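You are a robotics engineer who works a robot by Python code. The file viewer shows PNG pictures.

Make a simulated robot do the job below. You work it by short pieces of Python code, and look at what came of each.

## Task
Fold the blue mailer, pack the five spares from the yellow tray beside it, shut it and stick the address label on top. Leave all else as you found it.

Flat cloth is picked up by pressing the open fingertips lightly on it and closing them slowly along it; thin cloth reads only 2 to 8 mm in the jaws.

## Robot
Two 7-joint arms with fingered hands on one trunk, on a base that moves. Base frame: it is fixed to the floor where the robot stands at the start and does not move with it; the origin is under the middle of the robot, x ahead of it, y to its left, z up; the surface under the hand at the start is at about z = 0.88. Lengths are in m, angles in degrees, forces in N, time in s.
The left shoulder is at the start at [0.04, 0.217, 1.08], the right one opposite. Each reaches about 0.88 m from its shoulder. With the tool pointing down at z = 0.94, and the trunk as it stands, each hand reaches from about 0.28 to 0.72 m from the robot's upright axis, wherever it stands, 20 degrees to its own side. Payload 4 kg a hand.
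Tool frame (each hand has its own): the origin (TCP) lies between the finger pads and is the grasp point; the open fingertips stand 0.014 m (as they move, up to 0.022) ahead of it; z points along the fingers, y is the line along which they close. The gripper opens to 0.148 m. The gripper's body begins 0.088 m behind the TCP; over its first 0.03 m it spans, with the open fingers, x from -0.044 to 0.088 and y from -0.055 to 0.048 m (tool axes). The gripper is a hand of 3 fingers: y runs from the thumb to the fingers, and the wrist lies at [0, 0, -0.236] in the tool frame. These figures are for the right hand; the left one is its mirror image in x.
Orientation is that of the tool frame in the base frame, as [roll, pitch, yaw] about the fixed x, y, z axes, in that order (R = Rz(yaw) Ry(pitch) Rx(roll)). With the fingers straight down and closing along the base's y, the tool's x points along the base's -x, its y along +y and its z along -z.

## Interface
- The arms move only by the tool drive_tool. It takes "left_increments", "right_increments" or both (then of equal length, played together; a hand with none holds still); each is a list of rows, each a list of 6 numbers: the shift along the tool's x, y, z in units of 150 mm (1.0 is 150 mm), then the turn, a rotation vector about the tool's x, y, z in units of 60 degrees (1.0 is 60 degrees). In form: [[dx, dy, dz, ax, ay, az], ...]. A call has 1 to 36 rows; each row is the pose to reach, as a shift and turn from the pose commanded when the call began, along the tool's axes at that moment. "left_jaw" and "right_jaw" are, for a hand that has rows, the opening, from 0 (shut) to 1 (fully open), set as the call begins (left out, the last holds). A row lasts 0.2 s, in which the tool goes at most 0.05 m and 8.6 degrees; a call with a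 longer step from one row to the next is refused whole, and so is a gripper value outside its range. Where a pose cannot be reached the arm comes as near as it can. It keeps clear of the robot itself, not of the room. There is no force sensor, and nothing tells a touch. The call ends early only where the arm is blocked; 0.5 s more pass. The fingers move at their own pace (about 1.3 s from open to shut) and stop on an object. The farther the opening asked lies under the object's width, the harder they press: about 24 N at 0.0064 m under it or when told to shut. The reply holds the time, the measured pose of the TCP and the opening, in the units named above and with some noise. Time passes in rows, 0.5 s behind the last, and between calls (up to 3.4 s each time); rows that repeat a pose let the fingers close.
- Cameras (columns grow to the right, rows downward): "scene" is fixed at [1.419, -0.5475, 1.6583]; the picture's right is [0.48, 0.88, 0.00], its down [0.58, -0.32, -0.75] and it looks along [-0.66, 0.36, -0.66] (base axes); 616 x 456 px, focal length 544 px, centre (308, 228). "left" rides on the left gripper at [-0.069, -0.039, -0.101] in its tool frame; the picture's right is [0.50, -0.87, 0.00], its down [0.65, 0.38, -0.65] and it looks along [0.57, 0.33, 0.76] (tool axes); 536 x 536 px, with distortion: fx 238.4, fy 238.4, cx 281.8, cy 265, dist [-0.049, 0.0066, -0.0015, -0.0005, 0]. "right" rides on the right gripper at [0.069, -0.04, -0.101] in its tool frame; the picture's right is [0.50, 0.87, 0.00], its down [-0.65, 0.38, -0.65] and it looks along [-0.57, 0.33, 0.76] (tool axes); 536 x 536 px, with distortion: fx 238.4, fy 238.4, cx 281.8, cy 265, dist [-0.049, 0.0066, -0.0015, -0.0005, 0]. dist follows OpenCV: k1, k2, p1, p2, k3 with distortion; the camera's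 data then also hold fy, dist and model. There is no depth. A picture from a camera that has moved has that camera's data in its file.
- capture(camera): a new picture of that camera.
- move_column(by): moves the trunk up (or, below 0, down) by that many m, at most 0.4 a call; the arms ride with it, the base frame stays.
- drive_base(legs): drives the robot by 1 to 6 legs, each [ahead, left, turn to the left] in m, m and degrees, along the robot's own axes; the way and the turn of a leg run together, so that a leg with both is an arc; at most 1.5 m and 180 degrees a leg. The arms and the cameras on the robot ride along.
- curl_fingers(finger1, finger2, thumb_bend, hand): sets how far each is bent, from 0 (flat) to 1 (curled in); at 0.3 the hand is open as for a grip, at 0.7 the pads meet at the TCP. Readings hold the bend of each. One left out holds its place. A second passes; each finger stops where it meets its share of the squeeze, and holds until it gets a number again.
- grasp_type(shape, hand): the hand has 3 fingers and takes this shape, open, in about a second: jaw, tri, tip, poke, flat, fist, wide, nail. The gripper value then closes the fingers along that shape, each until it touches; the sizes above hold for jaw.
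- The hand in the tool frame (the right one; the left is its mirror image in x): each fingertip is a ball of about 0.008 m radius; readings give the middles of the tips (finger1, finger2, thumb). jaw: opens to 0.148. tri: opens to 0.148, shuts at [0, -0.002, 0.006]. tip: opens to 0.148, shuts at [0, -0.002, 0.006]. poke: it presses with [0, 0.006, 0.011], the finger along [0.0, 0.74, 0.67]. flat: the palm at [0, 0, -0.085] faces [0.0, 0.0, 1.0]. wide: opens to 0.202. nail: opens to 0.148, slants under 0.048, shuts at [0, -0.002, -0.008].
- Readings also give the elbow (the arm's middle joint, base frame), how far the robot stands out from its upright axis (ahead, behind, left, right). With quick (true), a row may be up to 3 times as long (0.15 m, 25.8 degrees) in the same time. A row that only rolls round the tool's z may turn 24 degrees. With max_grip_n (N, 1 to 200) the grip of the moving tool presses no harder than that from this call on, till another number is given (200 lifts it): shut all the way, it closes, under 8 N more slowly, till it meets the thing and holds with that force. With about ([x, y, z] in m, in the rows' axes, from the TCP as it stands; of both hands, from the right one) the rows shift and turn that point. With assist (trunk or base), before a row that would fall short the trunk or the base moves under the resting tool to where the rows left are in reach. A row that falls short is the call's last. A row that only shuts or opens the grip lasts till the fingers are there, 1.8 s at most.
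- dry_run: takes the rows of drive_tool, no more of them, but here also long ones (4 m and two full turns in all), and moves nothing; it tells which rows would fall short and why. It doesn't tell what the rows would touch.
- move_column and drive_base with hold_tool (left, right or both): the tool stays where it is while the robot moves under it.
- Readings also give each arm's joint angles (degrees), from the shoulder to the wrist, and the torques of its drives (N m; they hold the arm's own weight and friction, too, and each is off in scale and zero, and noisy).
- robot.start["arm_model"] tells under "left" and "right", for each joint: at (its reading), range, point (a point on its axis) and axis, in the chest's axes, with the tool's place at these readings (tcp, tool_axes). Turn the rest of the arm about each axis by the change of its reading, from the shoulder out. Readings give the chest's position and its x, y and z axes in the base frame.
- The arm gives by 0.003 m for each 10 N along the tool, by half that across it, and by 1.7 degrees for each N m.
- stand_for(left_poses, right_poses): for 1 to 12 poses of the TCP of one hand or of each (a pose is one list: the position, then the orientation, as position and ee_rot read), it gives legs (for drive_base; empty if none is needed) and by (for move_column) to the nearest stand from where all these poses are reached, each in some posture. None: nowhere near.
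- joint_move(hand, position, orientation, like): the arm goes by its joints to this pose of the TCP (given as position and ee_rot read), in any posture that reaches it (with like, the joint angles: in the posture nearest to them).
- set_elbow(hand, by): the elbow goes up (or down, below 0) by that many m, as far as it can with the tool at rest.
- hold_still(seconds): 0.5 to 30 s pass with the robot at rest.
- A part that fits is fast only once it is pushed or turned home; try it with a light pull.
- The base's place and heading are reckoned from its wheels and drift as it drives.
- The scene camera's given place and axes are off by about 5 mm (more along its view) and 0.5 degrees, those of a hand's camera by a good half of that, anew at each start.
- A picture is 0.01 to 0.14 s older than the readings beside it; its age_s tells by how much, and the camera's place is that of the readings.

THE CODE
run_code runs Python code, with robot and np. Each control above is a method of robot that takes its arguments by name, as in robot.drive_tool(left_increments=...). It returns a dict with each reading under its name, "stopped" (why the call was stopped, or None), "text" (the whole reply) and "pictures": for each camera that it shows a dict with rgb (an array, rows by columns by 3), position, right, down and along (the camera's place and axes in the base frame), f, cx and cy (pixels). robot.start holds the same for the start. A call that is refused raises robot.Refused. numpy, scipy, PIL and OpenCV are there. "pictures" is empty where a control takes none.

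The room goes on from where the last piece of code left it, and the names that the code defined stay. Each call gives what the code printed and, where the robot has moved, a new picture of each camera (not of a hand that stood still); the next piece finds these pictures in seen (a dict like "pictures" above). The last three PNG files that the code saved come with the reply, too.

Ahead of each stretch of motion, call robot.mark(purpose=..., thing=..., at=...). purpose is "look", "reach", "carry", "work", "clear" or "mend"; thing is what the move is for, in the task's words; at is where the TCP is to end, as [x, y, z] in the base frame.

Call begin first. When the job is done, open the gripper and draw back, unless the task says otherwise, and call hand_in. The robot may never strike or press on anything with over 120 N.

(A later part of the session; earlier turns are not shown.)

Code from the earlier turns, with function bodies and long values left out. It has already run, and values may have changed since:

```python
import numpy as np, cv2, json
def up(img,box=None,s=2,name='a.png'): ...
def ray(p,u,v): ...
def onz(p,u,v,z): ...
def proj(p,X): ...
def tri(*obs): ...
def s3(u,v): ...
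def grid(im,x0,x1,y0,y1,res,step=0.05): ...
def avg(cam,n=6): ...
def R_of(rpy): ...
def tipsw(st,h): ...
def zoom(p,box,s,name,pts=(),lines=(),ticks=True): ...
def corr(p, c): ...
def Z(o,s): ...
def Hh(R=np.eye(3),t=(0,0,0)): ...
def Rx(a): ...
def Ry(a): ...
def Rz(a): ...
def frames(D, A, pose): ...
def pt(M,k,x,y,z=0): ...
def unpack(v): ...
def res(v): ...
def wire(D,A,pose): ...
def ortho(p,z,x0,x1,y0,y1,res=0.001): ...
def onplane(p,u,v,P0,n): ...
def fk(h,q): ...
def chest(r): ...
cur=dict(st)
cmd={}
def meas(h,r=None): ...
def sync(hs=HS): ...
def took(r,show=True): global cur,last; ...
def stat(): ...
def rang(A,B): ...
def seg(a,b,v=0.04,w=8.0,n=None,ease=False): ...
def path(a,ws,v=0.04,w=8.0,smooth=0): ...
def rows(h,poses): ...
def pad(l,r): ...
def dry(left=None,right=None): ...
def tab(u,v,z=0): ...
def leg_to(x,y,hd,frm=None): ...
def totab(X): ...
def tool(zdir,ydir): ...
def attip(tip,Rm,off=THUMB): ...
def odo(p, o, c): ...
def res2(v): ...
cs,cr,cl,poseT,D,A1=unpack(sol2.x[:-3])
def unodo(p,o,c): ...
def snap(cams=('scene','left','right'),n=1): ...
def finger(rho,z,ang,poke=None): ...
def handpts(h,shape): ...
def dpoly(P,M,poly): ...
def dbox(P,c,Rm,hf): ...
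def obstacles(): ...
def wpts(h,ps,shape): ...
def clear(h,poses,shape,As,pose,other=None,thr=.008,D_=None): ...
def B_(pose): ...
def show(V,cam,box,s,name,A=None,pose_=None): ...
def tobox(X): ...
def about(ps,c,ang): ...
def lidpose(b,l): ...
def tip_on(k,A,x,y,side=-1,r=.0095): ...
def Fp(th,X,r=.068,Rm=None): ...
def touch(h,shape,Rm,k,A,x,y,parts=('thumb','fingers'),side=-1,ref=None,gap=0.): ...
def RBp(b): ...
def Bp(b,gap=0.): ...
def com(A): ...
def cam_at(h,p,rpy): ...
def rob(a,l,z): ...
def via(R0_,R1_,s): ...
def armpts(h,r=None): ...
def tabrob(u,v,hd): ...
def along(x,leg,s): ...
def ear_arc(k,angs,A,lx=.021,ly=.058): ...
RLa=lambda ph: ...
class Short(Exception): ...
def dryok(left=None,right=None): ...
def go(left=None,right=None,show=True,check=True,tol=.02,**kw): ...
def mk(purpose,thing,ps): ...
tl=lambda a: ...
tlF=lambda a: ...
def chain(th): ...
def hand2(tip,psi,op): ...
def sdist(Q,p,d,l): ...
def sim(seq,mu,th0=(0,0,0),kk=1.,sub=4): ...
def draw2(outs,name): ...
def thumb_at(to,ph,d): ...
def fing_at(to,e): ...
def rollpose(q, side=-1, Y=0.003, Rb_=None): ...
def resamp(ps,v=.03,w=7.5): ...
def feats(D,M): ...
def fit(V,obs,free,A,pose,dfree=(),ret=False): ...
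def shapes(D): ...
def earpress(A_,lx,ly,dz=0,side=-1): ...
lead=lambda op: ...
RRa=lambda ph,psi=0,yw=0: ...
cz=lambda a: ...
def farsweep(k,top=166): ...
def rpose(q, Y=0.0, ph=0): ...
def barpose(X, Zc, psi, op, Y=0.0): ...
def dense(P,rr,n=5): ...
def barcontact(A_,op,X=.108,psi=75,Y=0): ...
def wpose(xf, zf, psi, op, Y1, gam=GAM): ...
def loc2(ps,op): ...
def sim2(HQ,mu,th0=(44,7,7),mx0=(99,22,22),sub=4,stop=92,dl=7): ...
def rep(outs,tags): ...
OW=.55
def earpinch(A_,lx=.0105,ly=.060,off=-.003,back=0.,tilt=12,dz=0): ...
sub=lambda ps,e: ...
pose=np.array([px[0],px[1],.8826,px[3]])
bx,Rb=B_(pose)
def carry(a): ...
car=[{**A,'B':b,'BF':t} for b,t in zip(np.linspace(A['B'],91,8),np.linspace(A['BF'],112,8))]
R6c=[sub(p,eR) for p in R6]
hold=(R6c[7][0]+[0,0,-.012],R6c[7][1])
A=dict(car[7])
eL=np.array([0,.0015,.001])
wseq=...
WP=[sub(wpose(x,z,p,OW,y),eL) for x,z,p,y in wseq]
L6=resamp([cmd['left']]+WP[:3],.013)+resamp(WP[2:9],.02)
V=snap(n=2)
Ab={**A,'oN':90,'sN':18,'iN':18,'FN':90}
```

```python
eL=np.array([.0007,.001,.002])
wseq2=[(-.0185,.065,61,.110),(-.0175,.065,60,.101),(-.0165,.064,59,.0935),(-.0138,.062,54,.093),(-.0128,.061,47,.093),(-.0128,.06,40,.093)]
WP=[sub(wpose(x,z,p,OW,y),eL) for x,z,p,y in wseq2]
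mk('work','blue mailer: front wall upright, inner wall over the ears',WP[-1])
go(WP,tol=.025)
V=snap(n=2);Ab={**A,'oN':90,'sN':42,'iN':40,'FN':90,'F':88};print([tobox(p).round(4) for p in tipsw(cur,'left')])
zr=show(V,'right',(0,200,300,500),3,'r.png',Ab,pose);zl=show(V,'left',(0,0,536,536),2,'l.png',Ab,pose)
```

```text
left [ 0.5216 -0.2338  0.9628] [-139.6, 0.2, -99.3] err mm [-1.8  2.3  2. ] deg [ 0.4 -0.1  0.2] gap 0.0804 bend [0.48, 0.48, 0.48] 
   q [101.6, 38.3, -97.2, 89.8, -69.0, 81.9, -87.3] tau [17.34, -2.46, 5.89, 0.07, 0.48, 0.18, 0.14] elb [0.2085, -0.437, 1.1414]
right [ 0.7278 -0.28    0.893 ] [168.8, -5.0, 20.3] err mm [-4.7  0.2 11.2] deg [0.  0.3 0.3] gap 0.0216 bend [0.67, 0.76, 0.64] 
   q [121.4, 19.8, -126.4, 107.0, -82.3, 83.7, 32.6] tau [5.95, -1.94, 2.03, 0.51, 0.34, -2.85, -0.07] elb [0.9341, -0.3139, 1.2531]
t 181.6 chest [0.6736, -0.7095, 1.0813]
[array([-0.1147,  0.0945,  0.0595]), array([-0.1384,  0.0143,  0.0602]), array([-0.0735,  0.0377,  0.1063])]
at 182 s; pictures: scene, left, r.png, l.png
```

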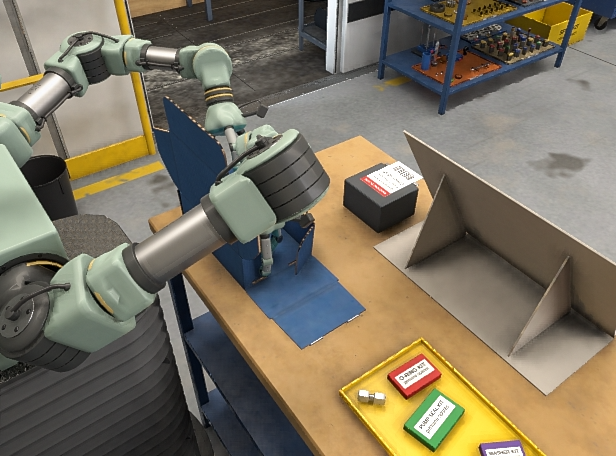

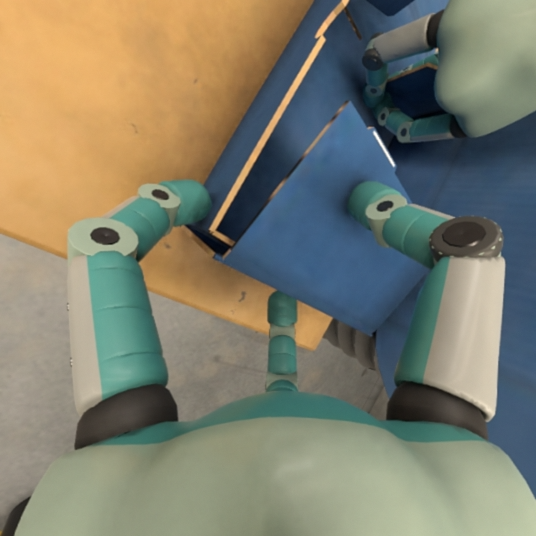

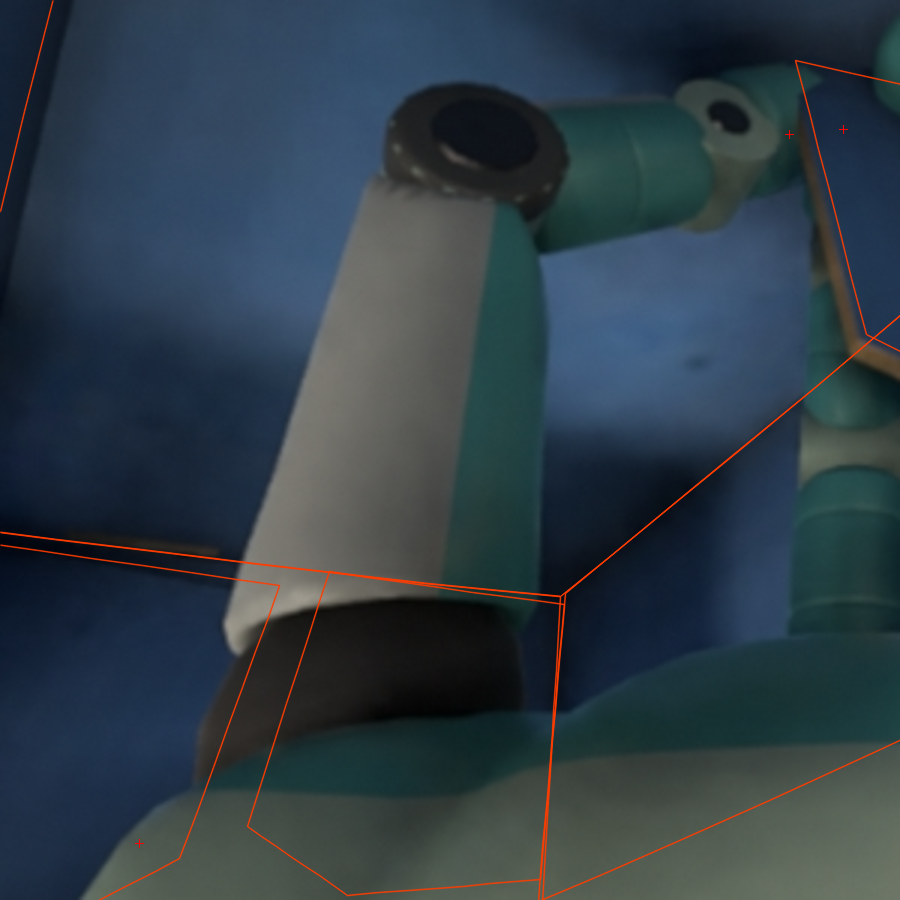

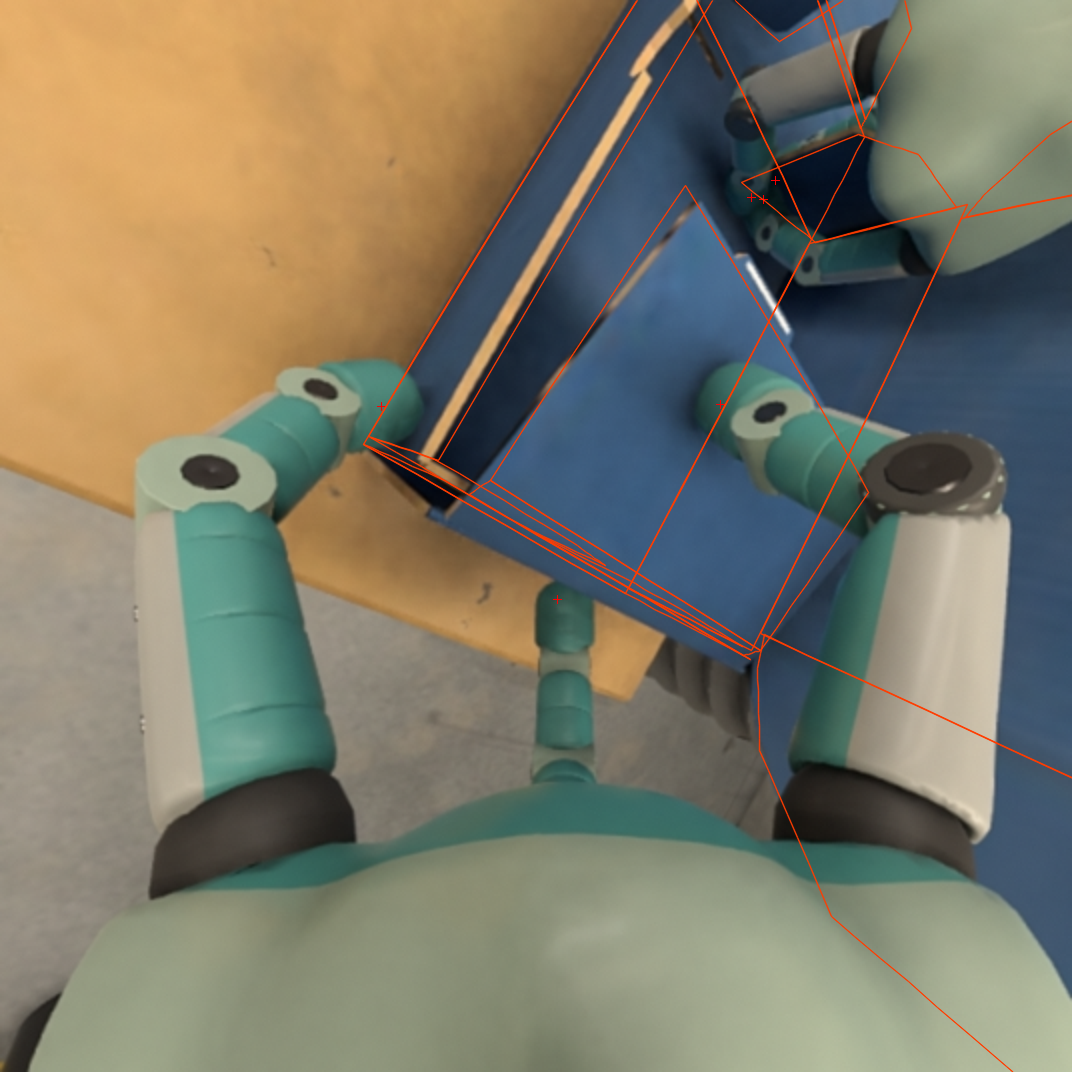

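```python
zl3=show(V,'left',(160,180,280,280),9,'l.png',None,pose)
obs={'left':{'F3m':zl(424,458),'oN2o':zl(427,516),'oN1o':zl(368,452),'iN2m':zl(697,207),'oN3o':zl(745,672),'tabNp':zl(768,297)}}
Ax,px=fit(V,obs,['F','oN','sN','iN','x','y'],Ab,pose);print(tobox(px[:3]))
```

```text
fit {'F': (85.4, 1.4), 'oN': (86.9, 1.1), 'sN': (50.8, 26.3), 'iN': (31.3, 26.9), 'x': (0.6398, 0.0012), 'y': (-0.2702, 0.0012)} rms 0.68 table [0.1849 0.1396 0.8826]
[-0.     -0.0022  0.    ]
at 182 s; pictures: l.png
```

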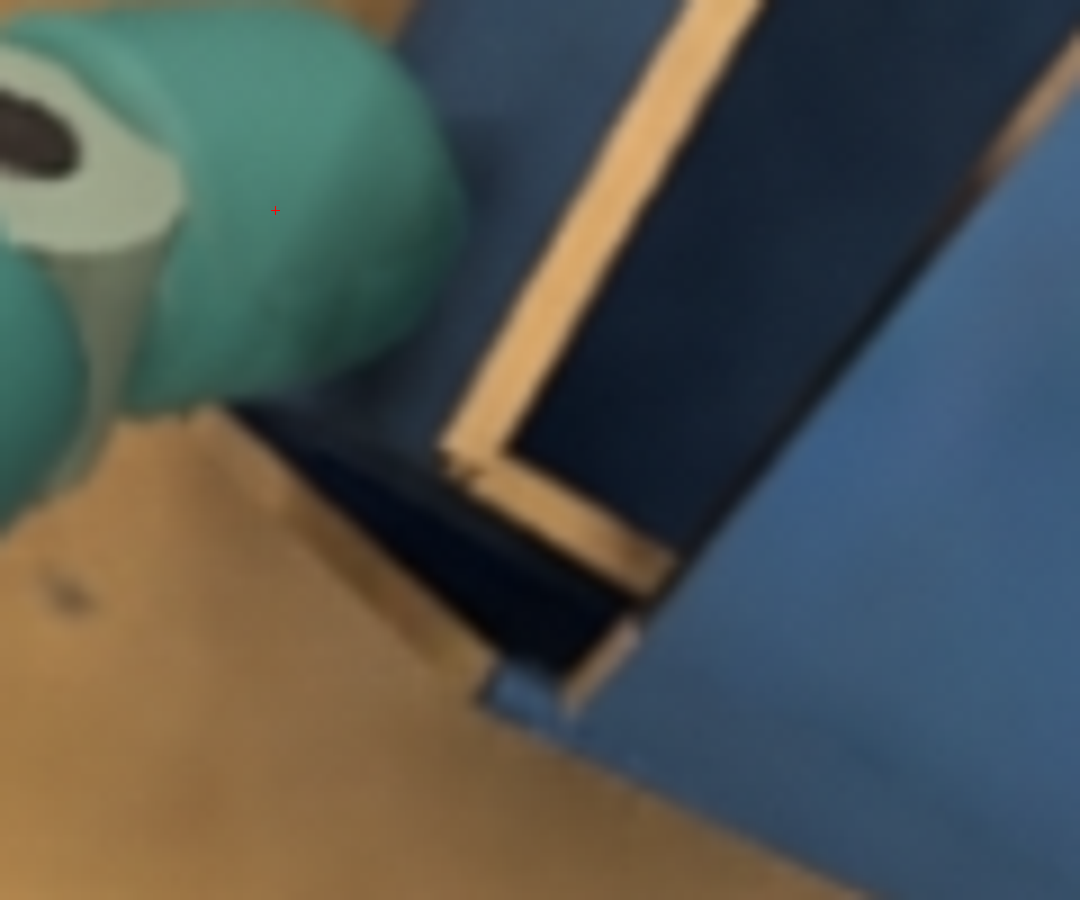

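```python
wseq3=[(-.0098,.059,33,.0895),(-.0095,.057,25,.0885),(-.0095,.054,17,.0885)]
WP=[sub(wpose(x,z,p,OW,y),eL) for x,z,p,y in wseq3]
WQ=[sub(wpose(-.0095,z,p,OW,.0885),eL) for z,p in[(.046,13),(.037,9)]]
mk('work','blue mailer: near inner wall rolled down',WQ[-1])
go(WP,tol=.025,show=False)
took(robot.curl_fingers(thumb_bend=.56,hand='left'),False)
go(WQ,tol=.025)
V=snap(n=2);Ab={**A,'oN':90,'sN':72,'iN':68,'FN':90,'F':90};print([tobox(p).round(4) for p in tipsw(cur,'left')])
zr=show(V,'right',(0,200,300,500),3,'r.png',Ab,pose);zl=show(V,'left',(0,0,536,536),2,'l.png',Ab,pose)
```

```text
left [ 0.5362 -0.2407  0.9319] [-171.0, 0.2, -99.6] err mm [0.7 0.8 4.6] deg [ 0.  -0.1  0.4] gap 0.0602 bend [0.49, 0.48, 0.54] 
   q [113.5, 24.3, -109.8, 96.7, -88.2, 85.2, -67.8] tau [15.26, -1.31, 4.74, -1.21, 0.43, 0.14, 0.18] elb [0.2813, -0.4092, 1.2117]
right [ 0.7279 -0.2801  0.8931] [168.9, -4.9, 20.3] err mm [-4.6  0.1 11.3] deg [0.1 0.2 0.3] gap 0.0216 bend [0.67, 0.76, 0.64] 
   q [121.4, 19.8, -126.3, 107.0, -82.3, 83.7, 32.6] tau [5.23, -2.42, 1.62, 0.37, 0.2, -2.56, -0.03] elb [0.9341, -0.3139, 1.2531]
t 184.7 chest [0.6714, -0.7079, 1.0812]
[array([-0.1092,  0.0866,  0.0398]), array([-0.1329,  0.008 ,  0.0399]), array([-0.061 ,  0.029 ,  0.0491])]
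at 185 s; pictures: scene, left, r.png, l.png
```

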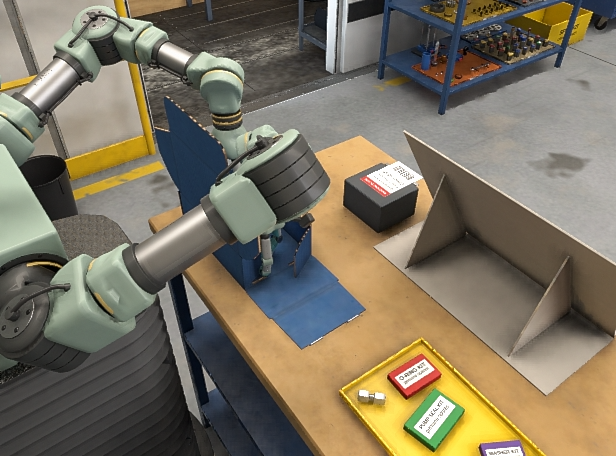

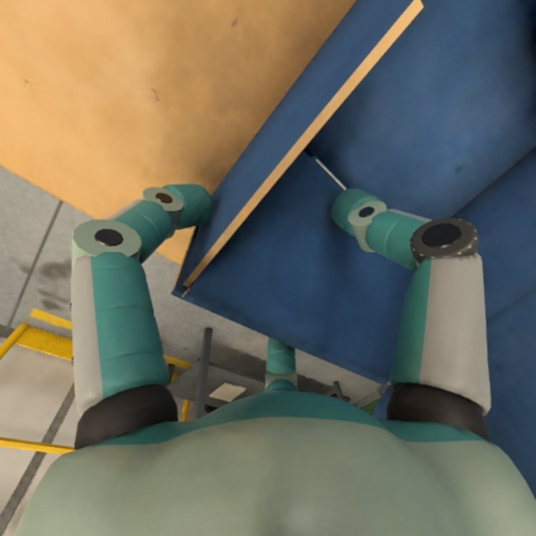

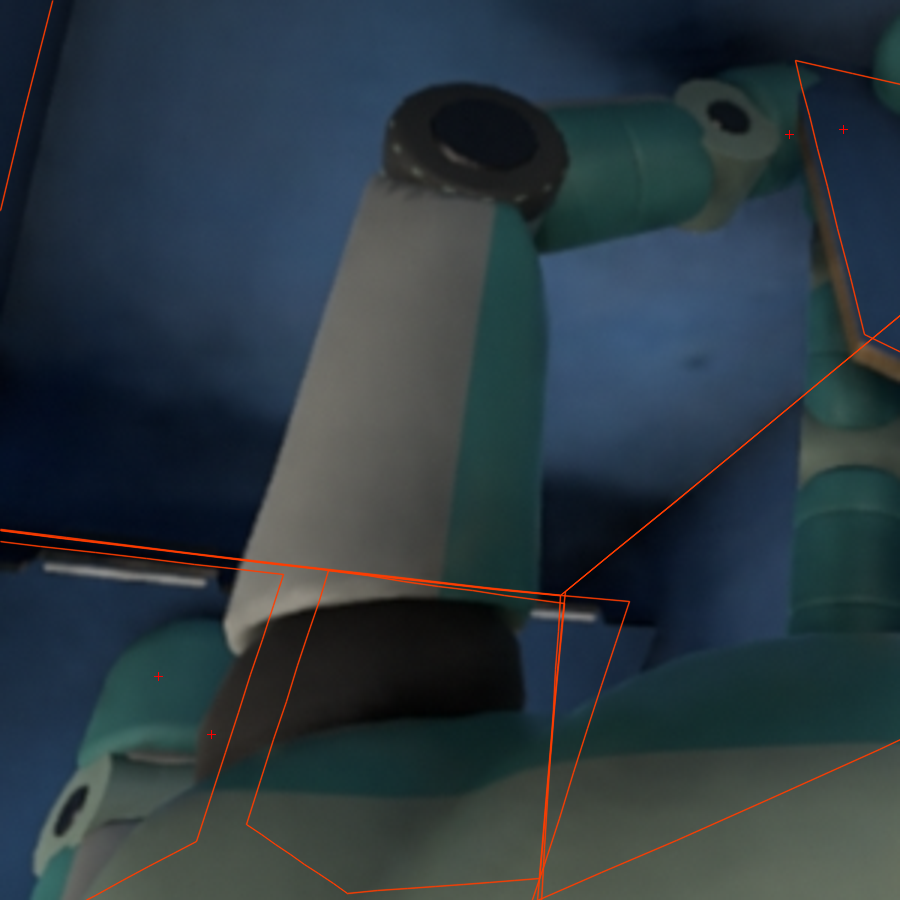

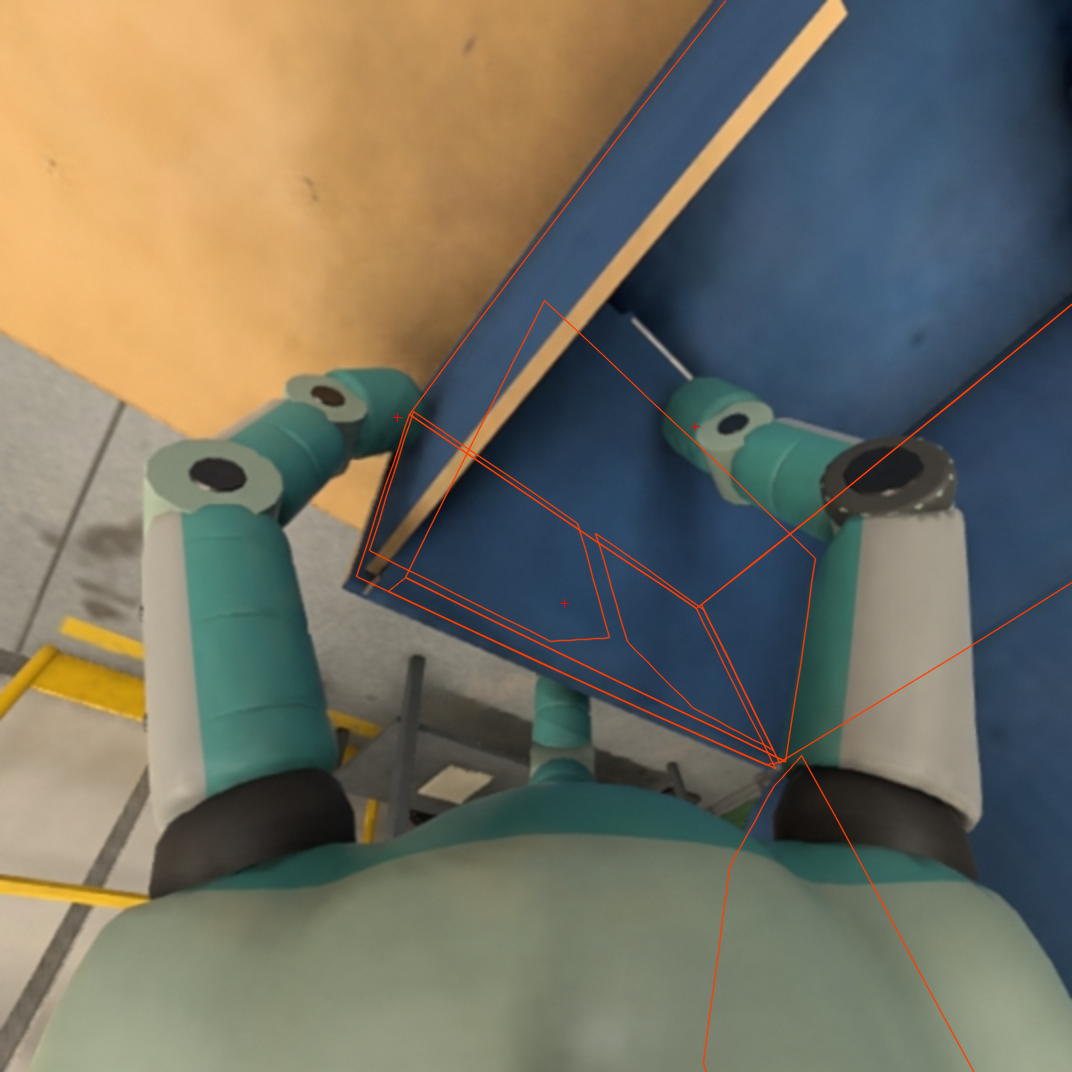

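```python
took(robot.curl_fingers(thumb_bend=.78,hand='left'))
V=snap(n=2);Ab={**A,'oN':90,'sN':90,'iN':88,'FN':90,'F':90};print([tobox(p).round(4) for p in tipsw(cur,'left')]);print(last['text'][-600:])
zr=show(V,'right',(0,330,260,440),4,'r.png',None,pose);zl=show(V,'left',(0,0,536,536),2,'l.png',Ab,pose)
```

```text
left [ 0.5364 -0.2408  0.9302] [-171.1, 0.1, -99.8] err mm [0.9 0.7 2.9] deg [-0.1 -0.   0.6] gap 0.0555 bend [0.48, 0.48, 0.61] 
   q [113.5, 24.1, -109.8, 96.9, -88.4, 85.1, -67.7] tau [16.37, -0.6, 5.24, -1.14, 0.56, 0.14, 0.21] elb [0.2797, -0.4073, 1.2109]
right [ 0.7279 -0.2801  0.8931] [168.9, -4.9, 20.3] err mm [-4.6  0.1 11.3] deg [0.1 0.2 0.3] gap 0.0216 bend [0.67, 0.76, 0.64] 
   q [121.4, 19.8, -126.3, 107.0, -82.3, 83.7, 32.6] tau [5.78, -2.1, 1.4, 0.7, 0.23, -2.57, -0.02] elb [0.9341, -0.3139, 1.2531]
t 185.5 chest [0.6713, -0.7078, 1.0812]
[array([-0.1095,  0.0869,  0.0377]), array([-0.1344,  0.0089,  0.0376]), array([-0.067 ,  0.0306,  0.044 ])]
_gap: 0.0216
right_shape: jaw
right_bend: [0.67, 0.76, 0.64]
right_fingertips: [[0.0179, 0.0035, 0.0029], [0.0042, -0.0011, 0.0002], [-0.0003, -0.0091, -0.0013]]
right_joint angles: [121.4, 19.8, -126.3, 107.0, -82.3, 83.7, 32.6]
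right_joint torques: [5.78, -2.1, 1.4, 0.7, 0.23, -2.57, -0.02]
right_elbow: [0.9341, -0.3139, 1.2531]
trunk travel left (down, up): [-0.255, 0.251]
robot x, y, heading: [0.6735, -0.7127, 98.6]
stands out: [0.569, 0.276, 0.412, 0.389]
chest position: [0.6713, -0.7078, 1.0812]
chest axes: [[-0.1503, 0.9886, -0.0025], [-0.9886, -0.1503, -0.0001], [-0.0005, 0.0025, 1.0]]
at 186 s; pictures: scene, left, r.png, l.png
```

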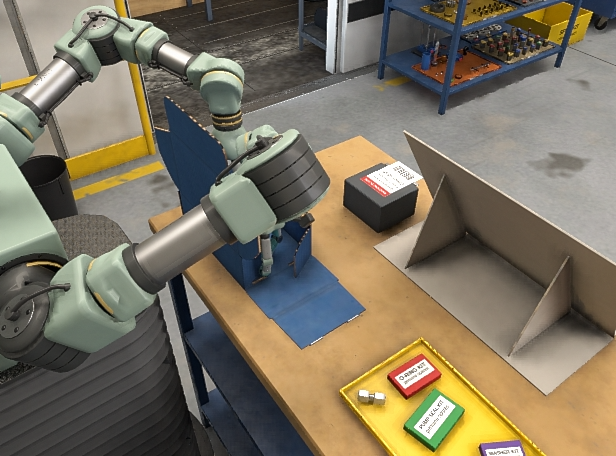

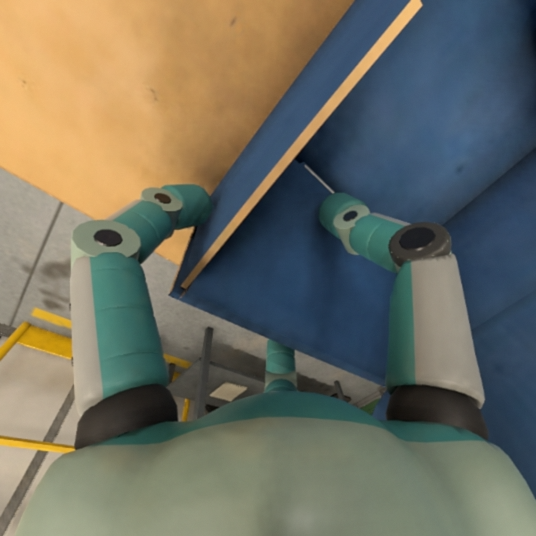

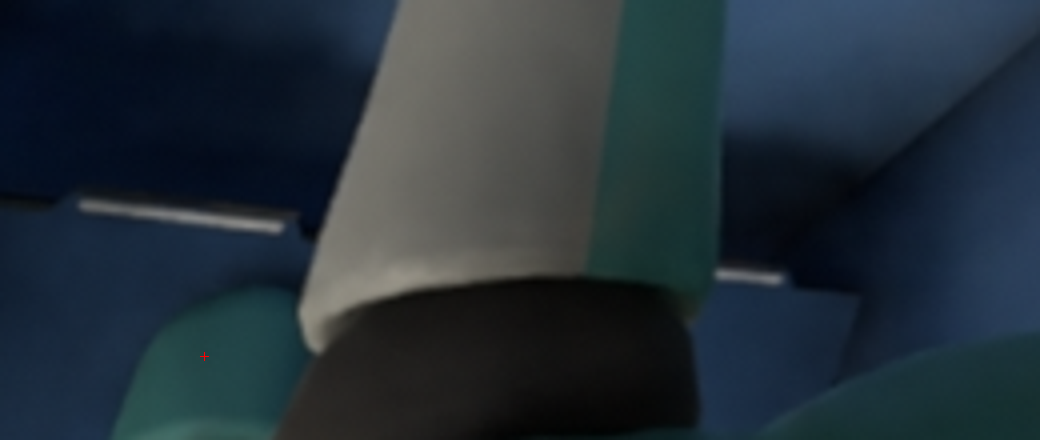

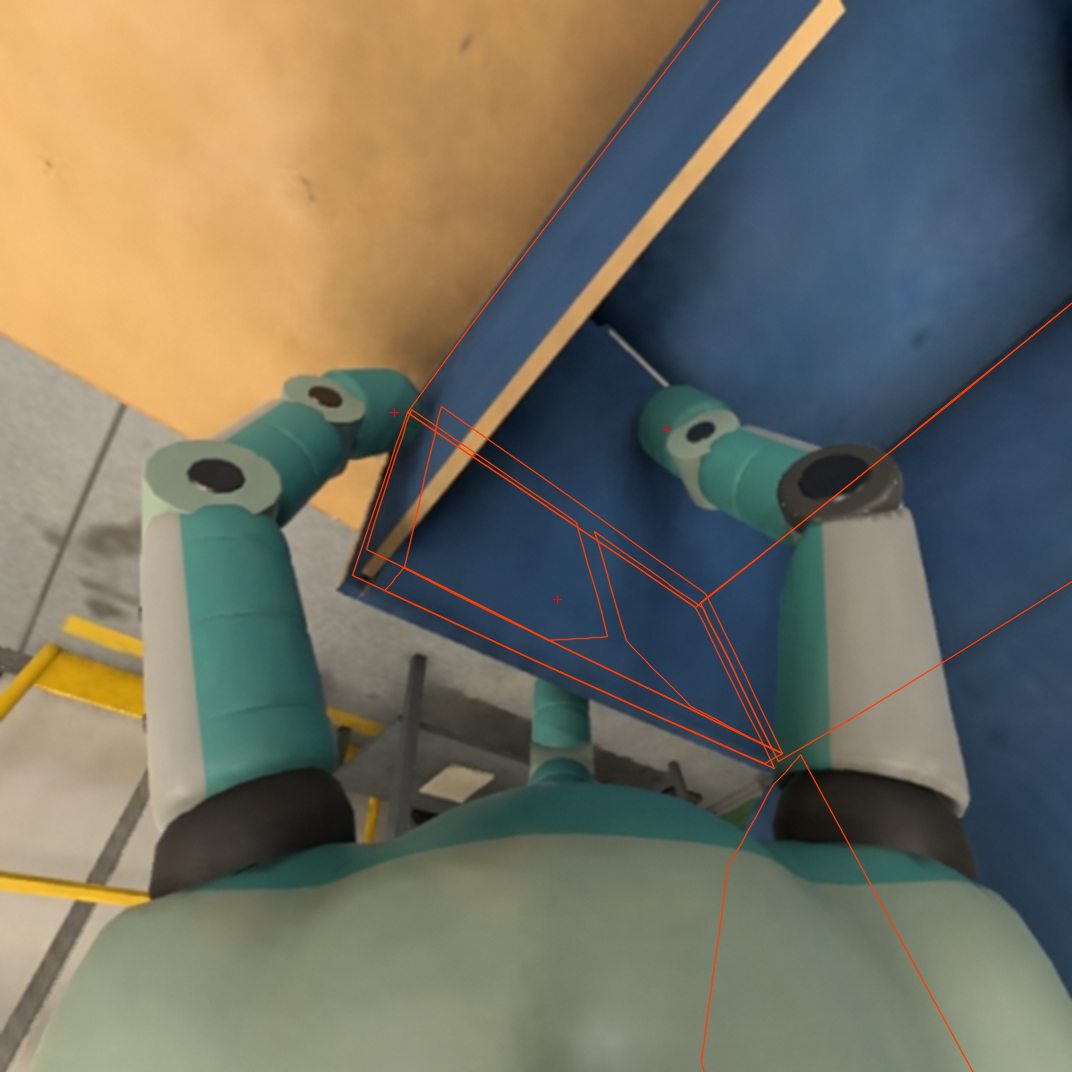

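```python
for i in range(2):
    took(robot.hold_still(seconds=.7),False);print(cur['time_s'],cur['left_bend'],[tobox(p).round(4) for p in tipsw(cur,'left')],cur['left_joint torques'])
V=snap(n=2)
zr=show(V,'right',(0,330,260,440),4,'r.png',None,pose);zl=show(V,'left',(0,0,536,536),2,'l.png',Ab,pose)
```

```text
186.2 [0.48, 0.48, 0.61] [array([-0.1095,  0.0869,  0.0377]), array([-0.1344,  0.0089,  0.0376]), array([-0.067 ,  0.0306,  0.044 ])] [15.79, -0.22, 5.21, -1.91, 0.54, 0.08, 0.2]
186.9 [0.48, 0.48, 0.61] [array([-0.1095,  0.0869,  0.0377]), array([-0.1344,  0.0089,  0.0376]), array([-0.067 ,  0.0306,  0.044 ])] [15.42, -0.76, 5.18, -1.64, 0.54, 0.18, 0.14]
at 187 s; pictures: scene, r.png, l.png
```

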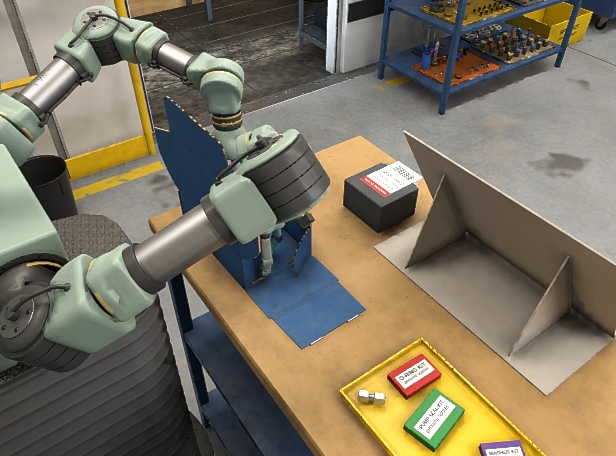

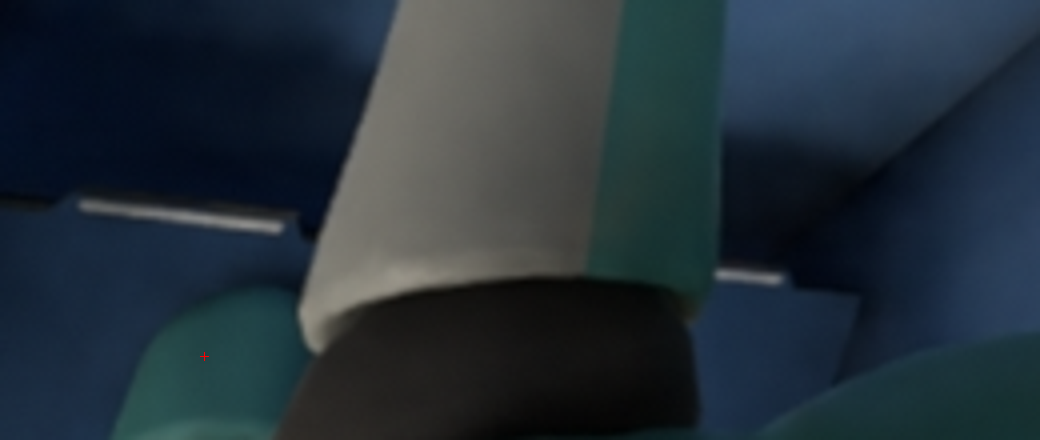

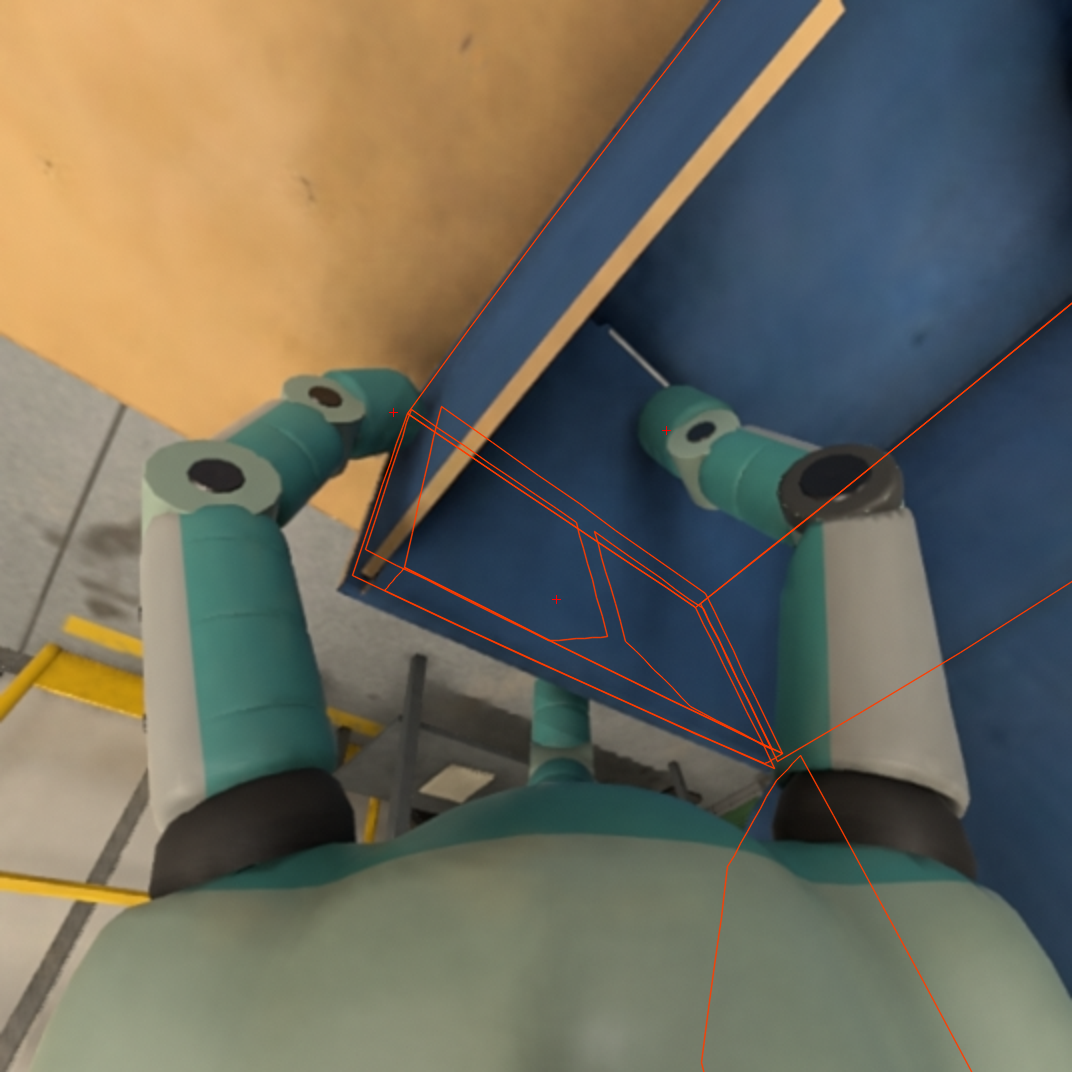

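```python
ps=sub(wpose(-.0105,.034,8,OW,.0900),eL)
go([ps],check=False,max_grip_n=200,tol=.025,show=False);print(cur['left_bend'],[tobox(p).round(4) for p in tipsw(cur,'left')])
took(robot.curl_fingers(thumb_bend=.85,hand='left'))
V=snap(n=2);print([tobox(p).round(4) for p in tipsw(cur,'left')],cur['left_fingertips'])
zr=show(V,'right',(0,330,260,440),4,'r.png',None,pose);zl=show(V,'left',(0,0,536,536),2,'l.png',Ab,pose)
```

```text
[0.49, 0.49, 0.64] [array([-0.1107,  0.0869,  0.0355]), array([-0.133 ,  0.0094,  0.0358]), array([-0.0717,  0.0318,  0.0398])]
left [ 0.5347 -0.2408  0.9267] [-172.0, 0.3, -99.8] err mm [ 0.2 -0.7  2.8] deg [ 0.  -0.2  0.7] gap 0.0409 bend [0.49, 0.49, 0.67] 
   q [113.5, 23.8, -110.3, 97.0, -89.0, 85.0, -67.3] tau [15.89, 0.91, 5.33, -1.79, 0.39, 0.29, 0.17] elb [0.2864, -0.4066, 1.2118]
right [ 0.7279 -0.2801  0.8931] [168.9, -4.9, 20.3] err mm [-4.6  0.1 11.3] deg [0.1 0.2 0.3] gap 0.0216 bend [0.67, 0.76, 0.64] 
   q [121.4, 19.8, -126.3, 107.0, -82.3, 83.7, 32.6] tau [5.59, -2.04, 1.5, 0.51, 0.23, -2.51, 0.0] elb [0.9341, -0.3139, 1.2531]
t 188.6 chest [0.6715, -0.7077, 1.0811]
[array([-0.1116,  0.0862,  0.0341]), array([-0.1339,  0.0098,  0.0349]), array([-0.0855,  0.0372,  0.0391])] [[-0.0393, 0.0257, 0.0067], [0.0403, 0.0237, 0.0057], [-0.0005, -0.0143, 0.0071]]
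at 189 s; pictures: scene, left, r.png, l.png
```

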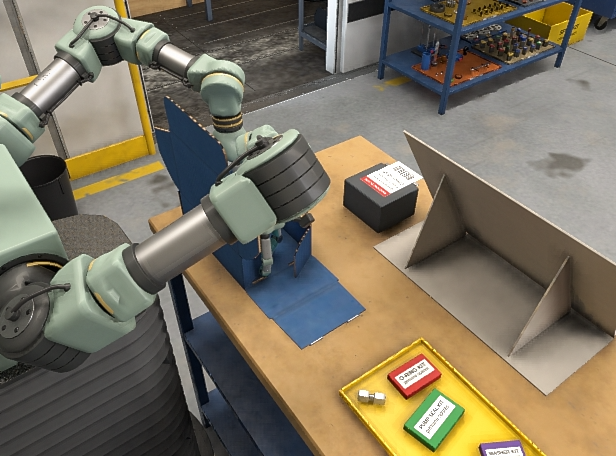

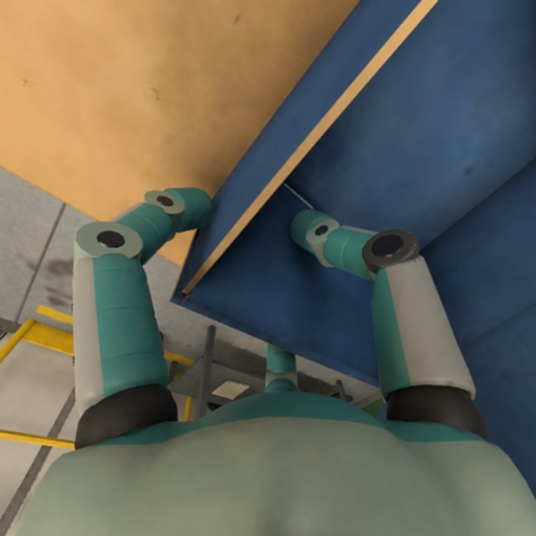

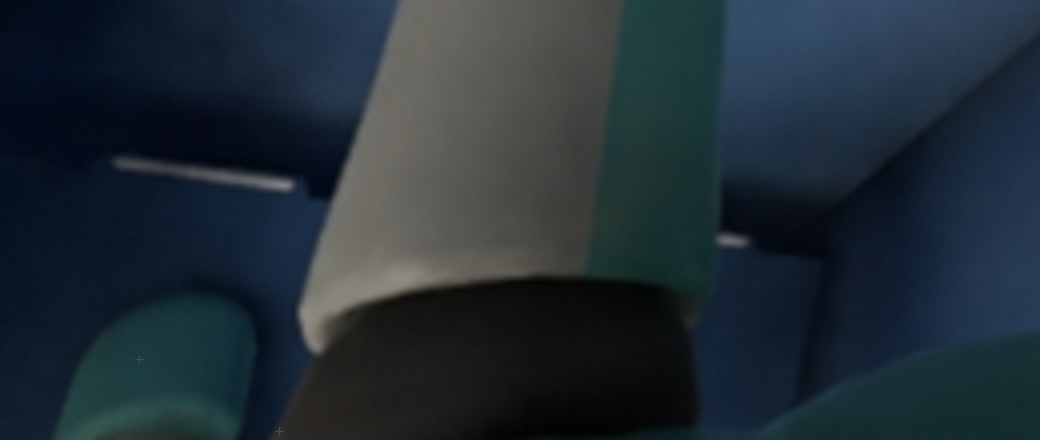

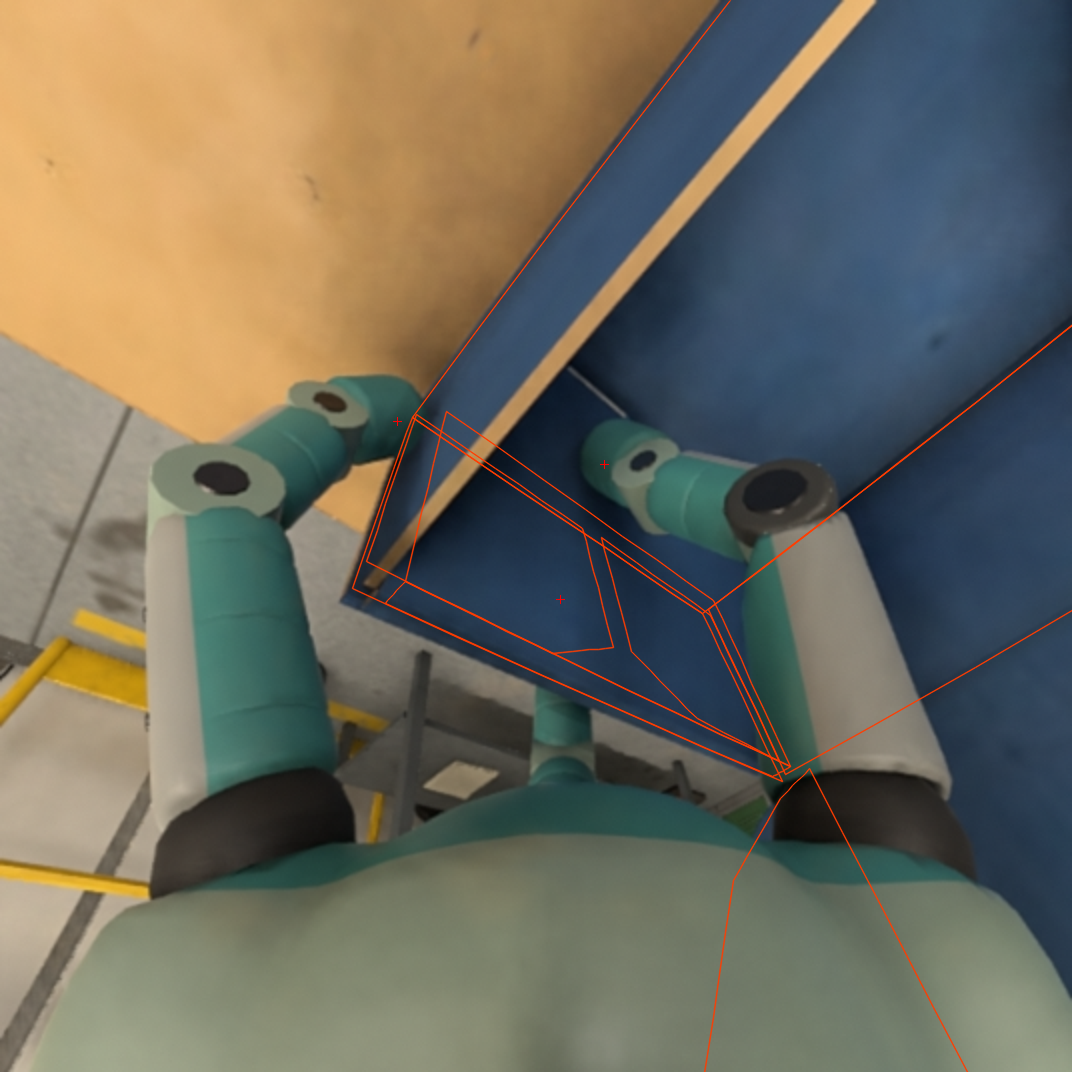

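```python
for i in range(2):
    took(robot.curl_fingers(thumb_bend=.9,hand='left'),False);T=[tobox(p).round(4) for p in tipsw(cur,'left')];print(cur['time_s'],cur['left_bend'],T,(meas('left')[0]-cmd['left'][0]).round(4),[l for l in last['text'].split('\n') if l.split(':')[0] not in last])
    if T[2][0]<-.103: break
V=snap(n=2)
zr=show(V,'right',(0,330,260,440),4,'r.png',None,pose);zl=show(V,'left',(0,0,536,536),2,'l.png',Ab,pose)
```

```text
189.6 [0.49, 0.49, 0.72] [array([-0.114 ,  0.0861,  0.0345]), array([-0.1342,  0.0103,  0.0345]), array([-0.0984,  0.0412,  0.0431])] [ 0.0007 -0.0005  0.0025] []
190.6 [0.49, 0.49, 0.84] [array([-0.1137,  0.0861,  0.0335]), array([-0.132 ,  0.0109,  0.0338]), array([-0.103 ,  0.0434,  0.0447])] [0.0028 0.0003 0.0018] []
at 191 s; pictures: scene, left, r.png, l.png
```

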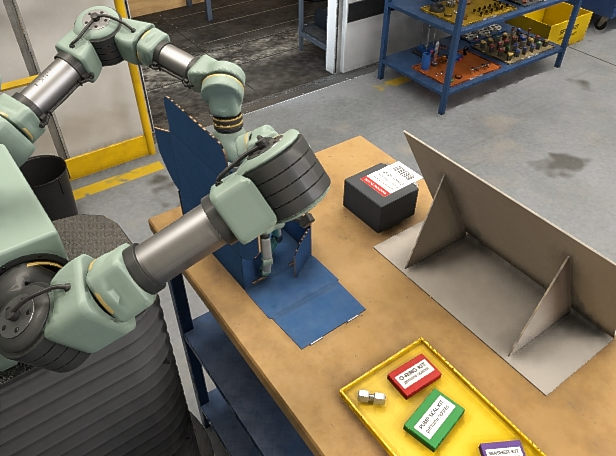

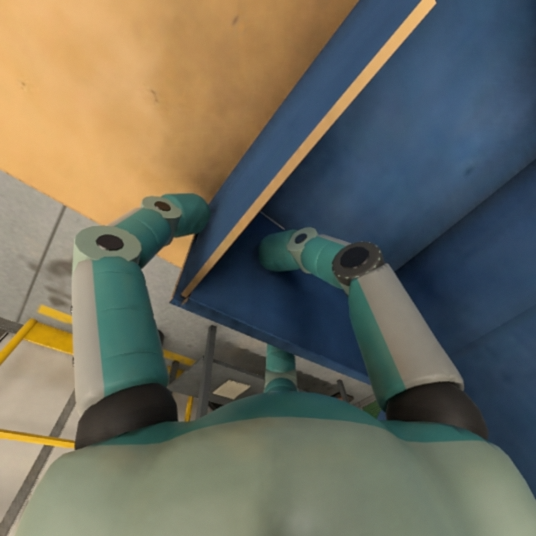

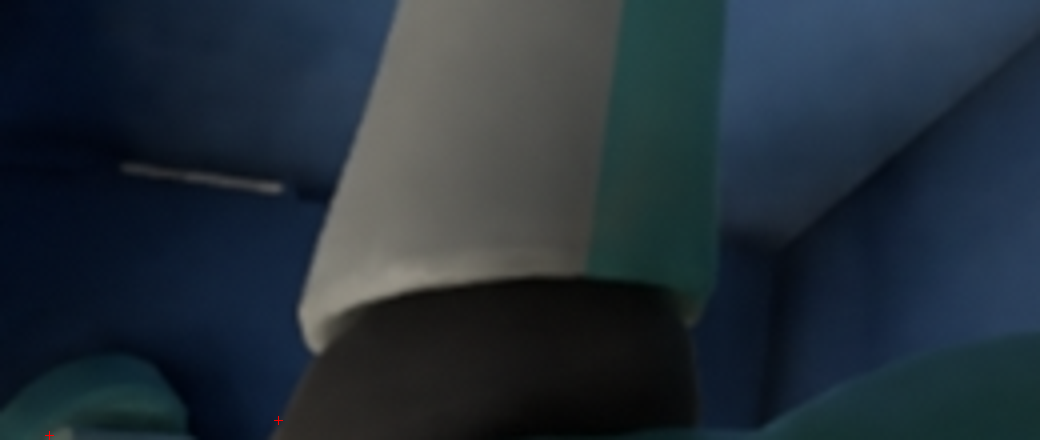

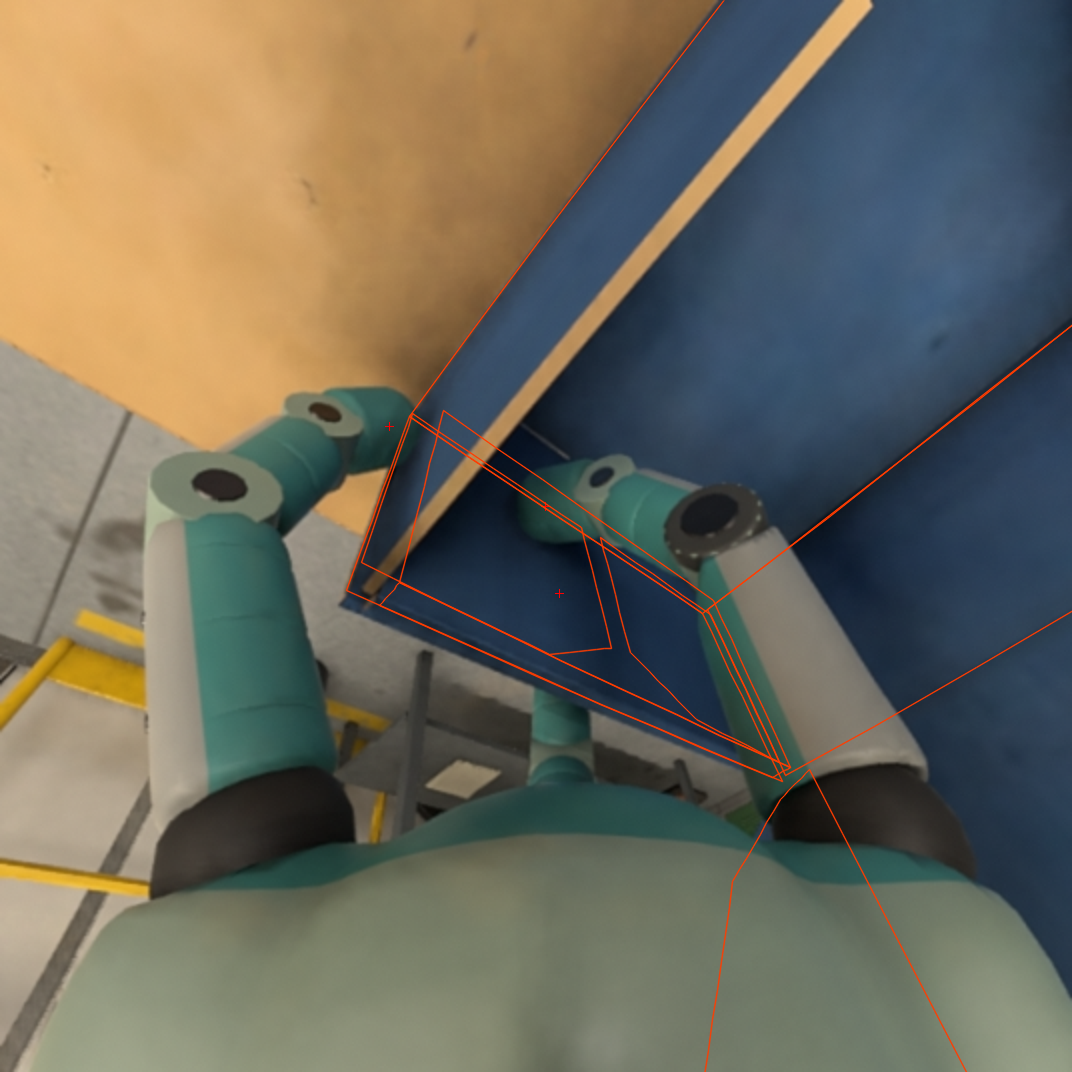

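```python
V=snap(('left','right'),n=8)
def gain(V,cam,box,s,name,g=3.,lines=(),pts=()):
    q=dict(V[cam]);q['rgb']=np.clip(255*(np.asarray(q['rgb'],float)*g/255)**.8,0,255).astype(np.uint8);zoom(q,box,s,name,pts,lines);return Z(box[:2],s)
def slot(sx,sy,w=.0022,l=.0135): return [bx(sx*D['sx']+a,sy*D['sy']+b,0) for a,b in[(-w,-l),(w,-l),(w,l),(-w,l),(-w,-l)]]
SL=[slot(-1,1),slot(-1,-1)]
zl=gain(V,'left',(230,180,330,260),10,'l.png',3,SL);zr=gain(V,'right',(0,350,220,410),5,'r.png',3,SL)
```

```text
at 191 s; pictures: l.png, r.png
```

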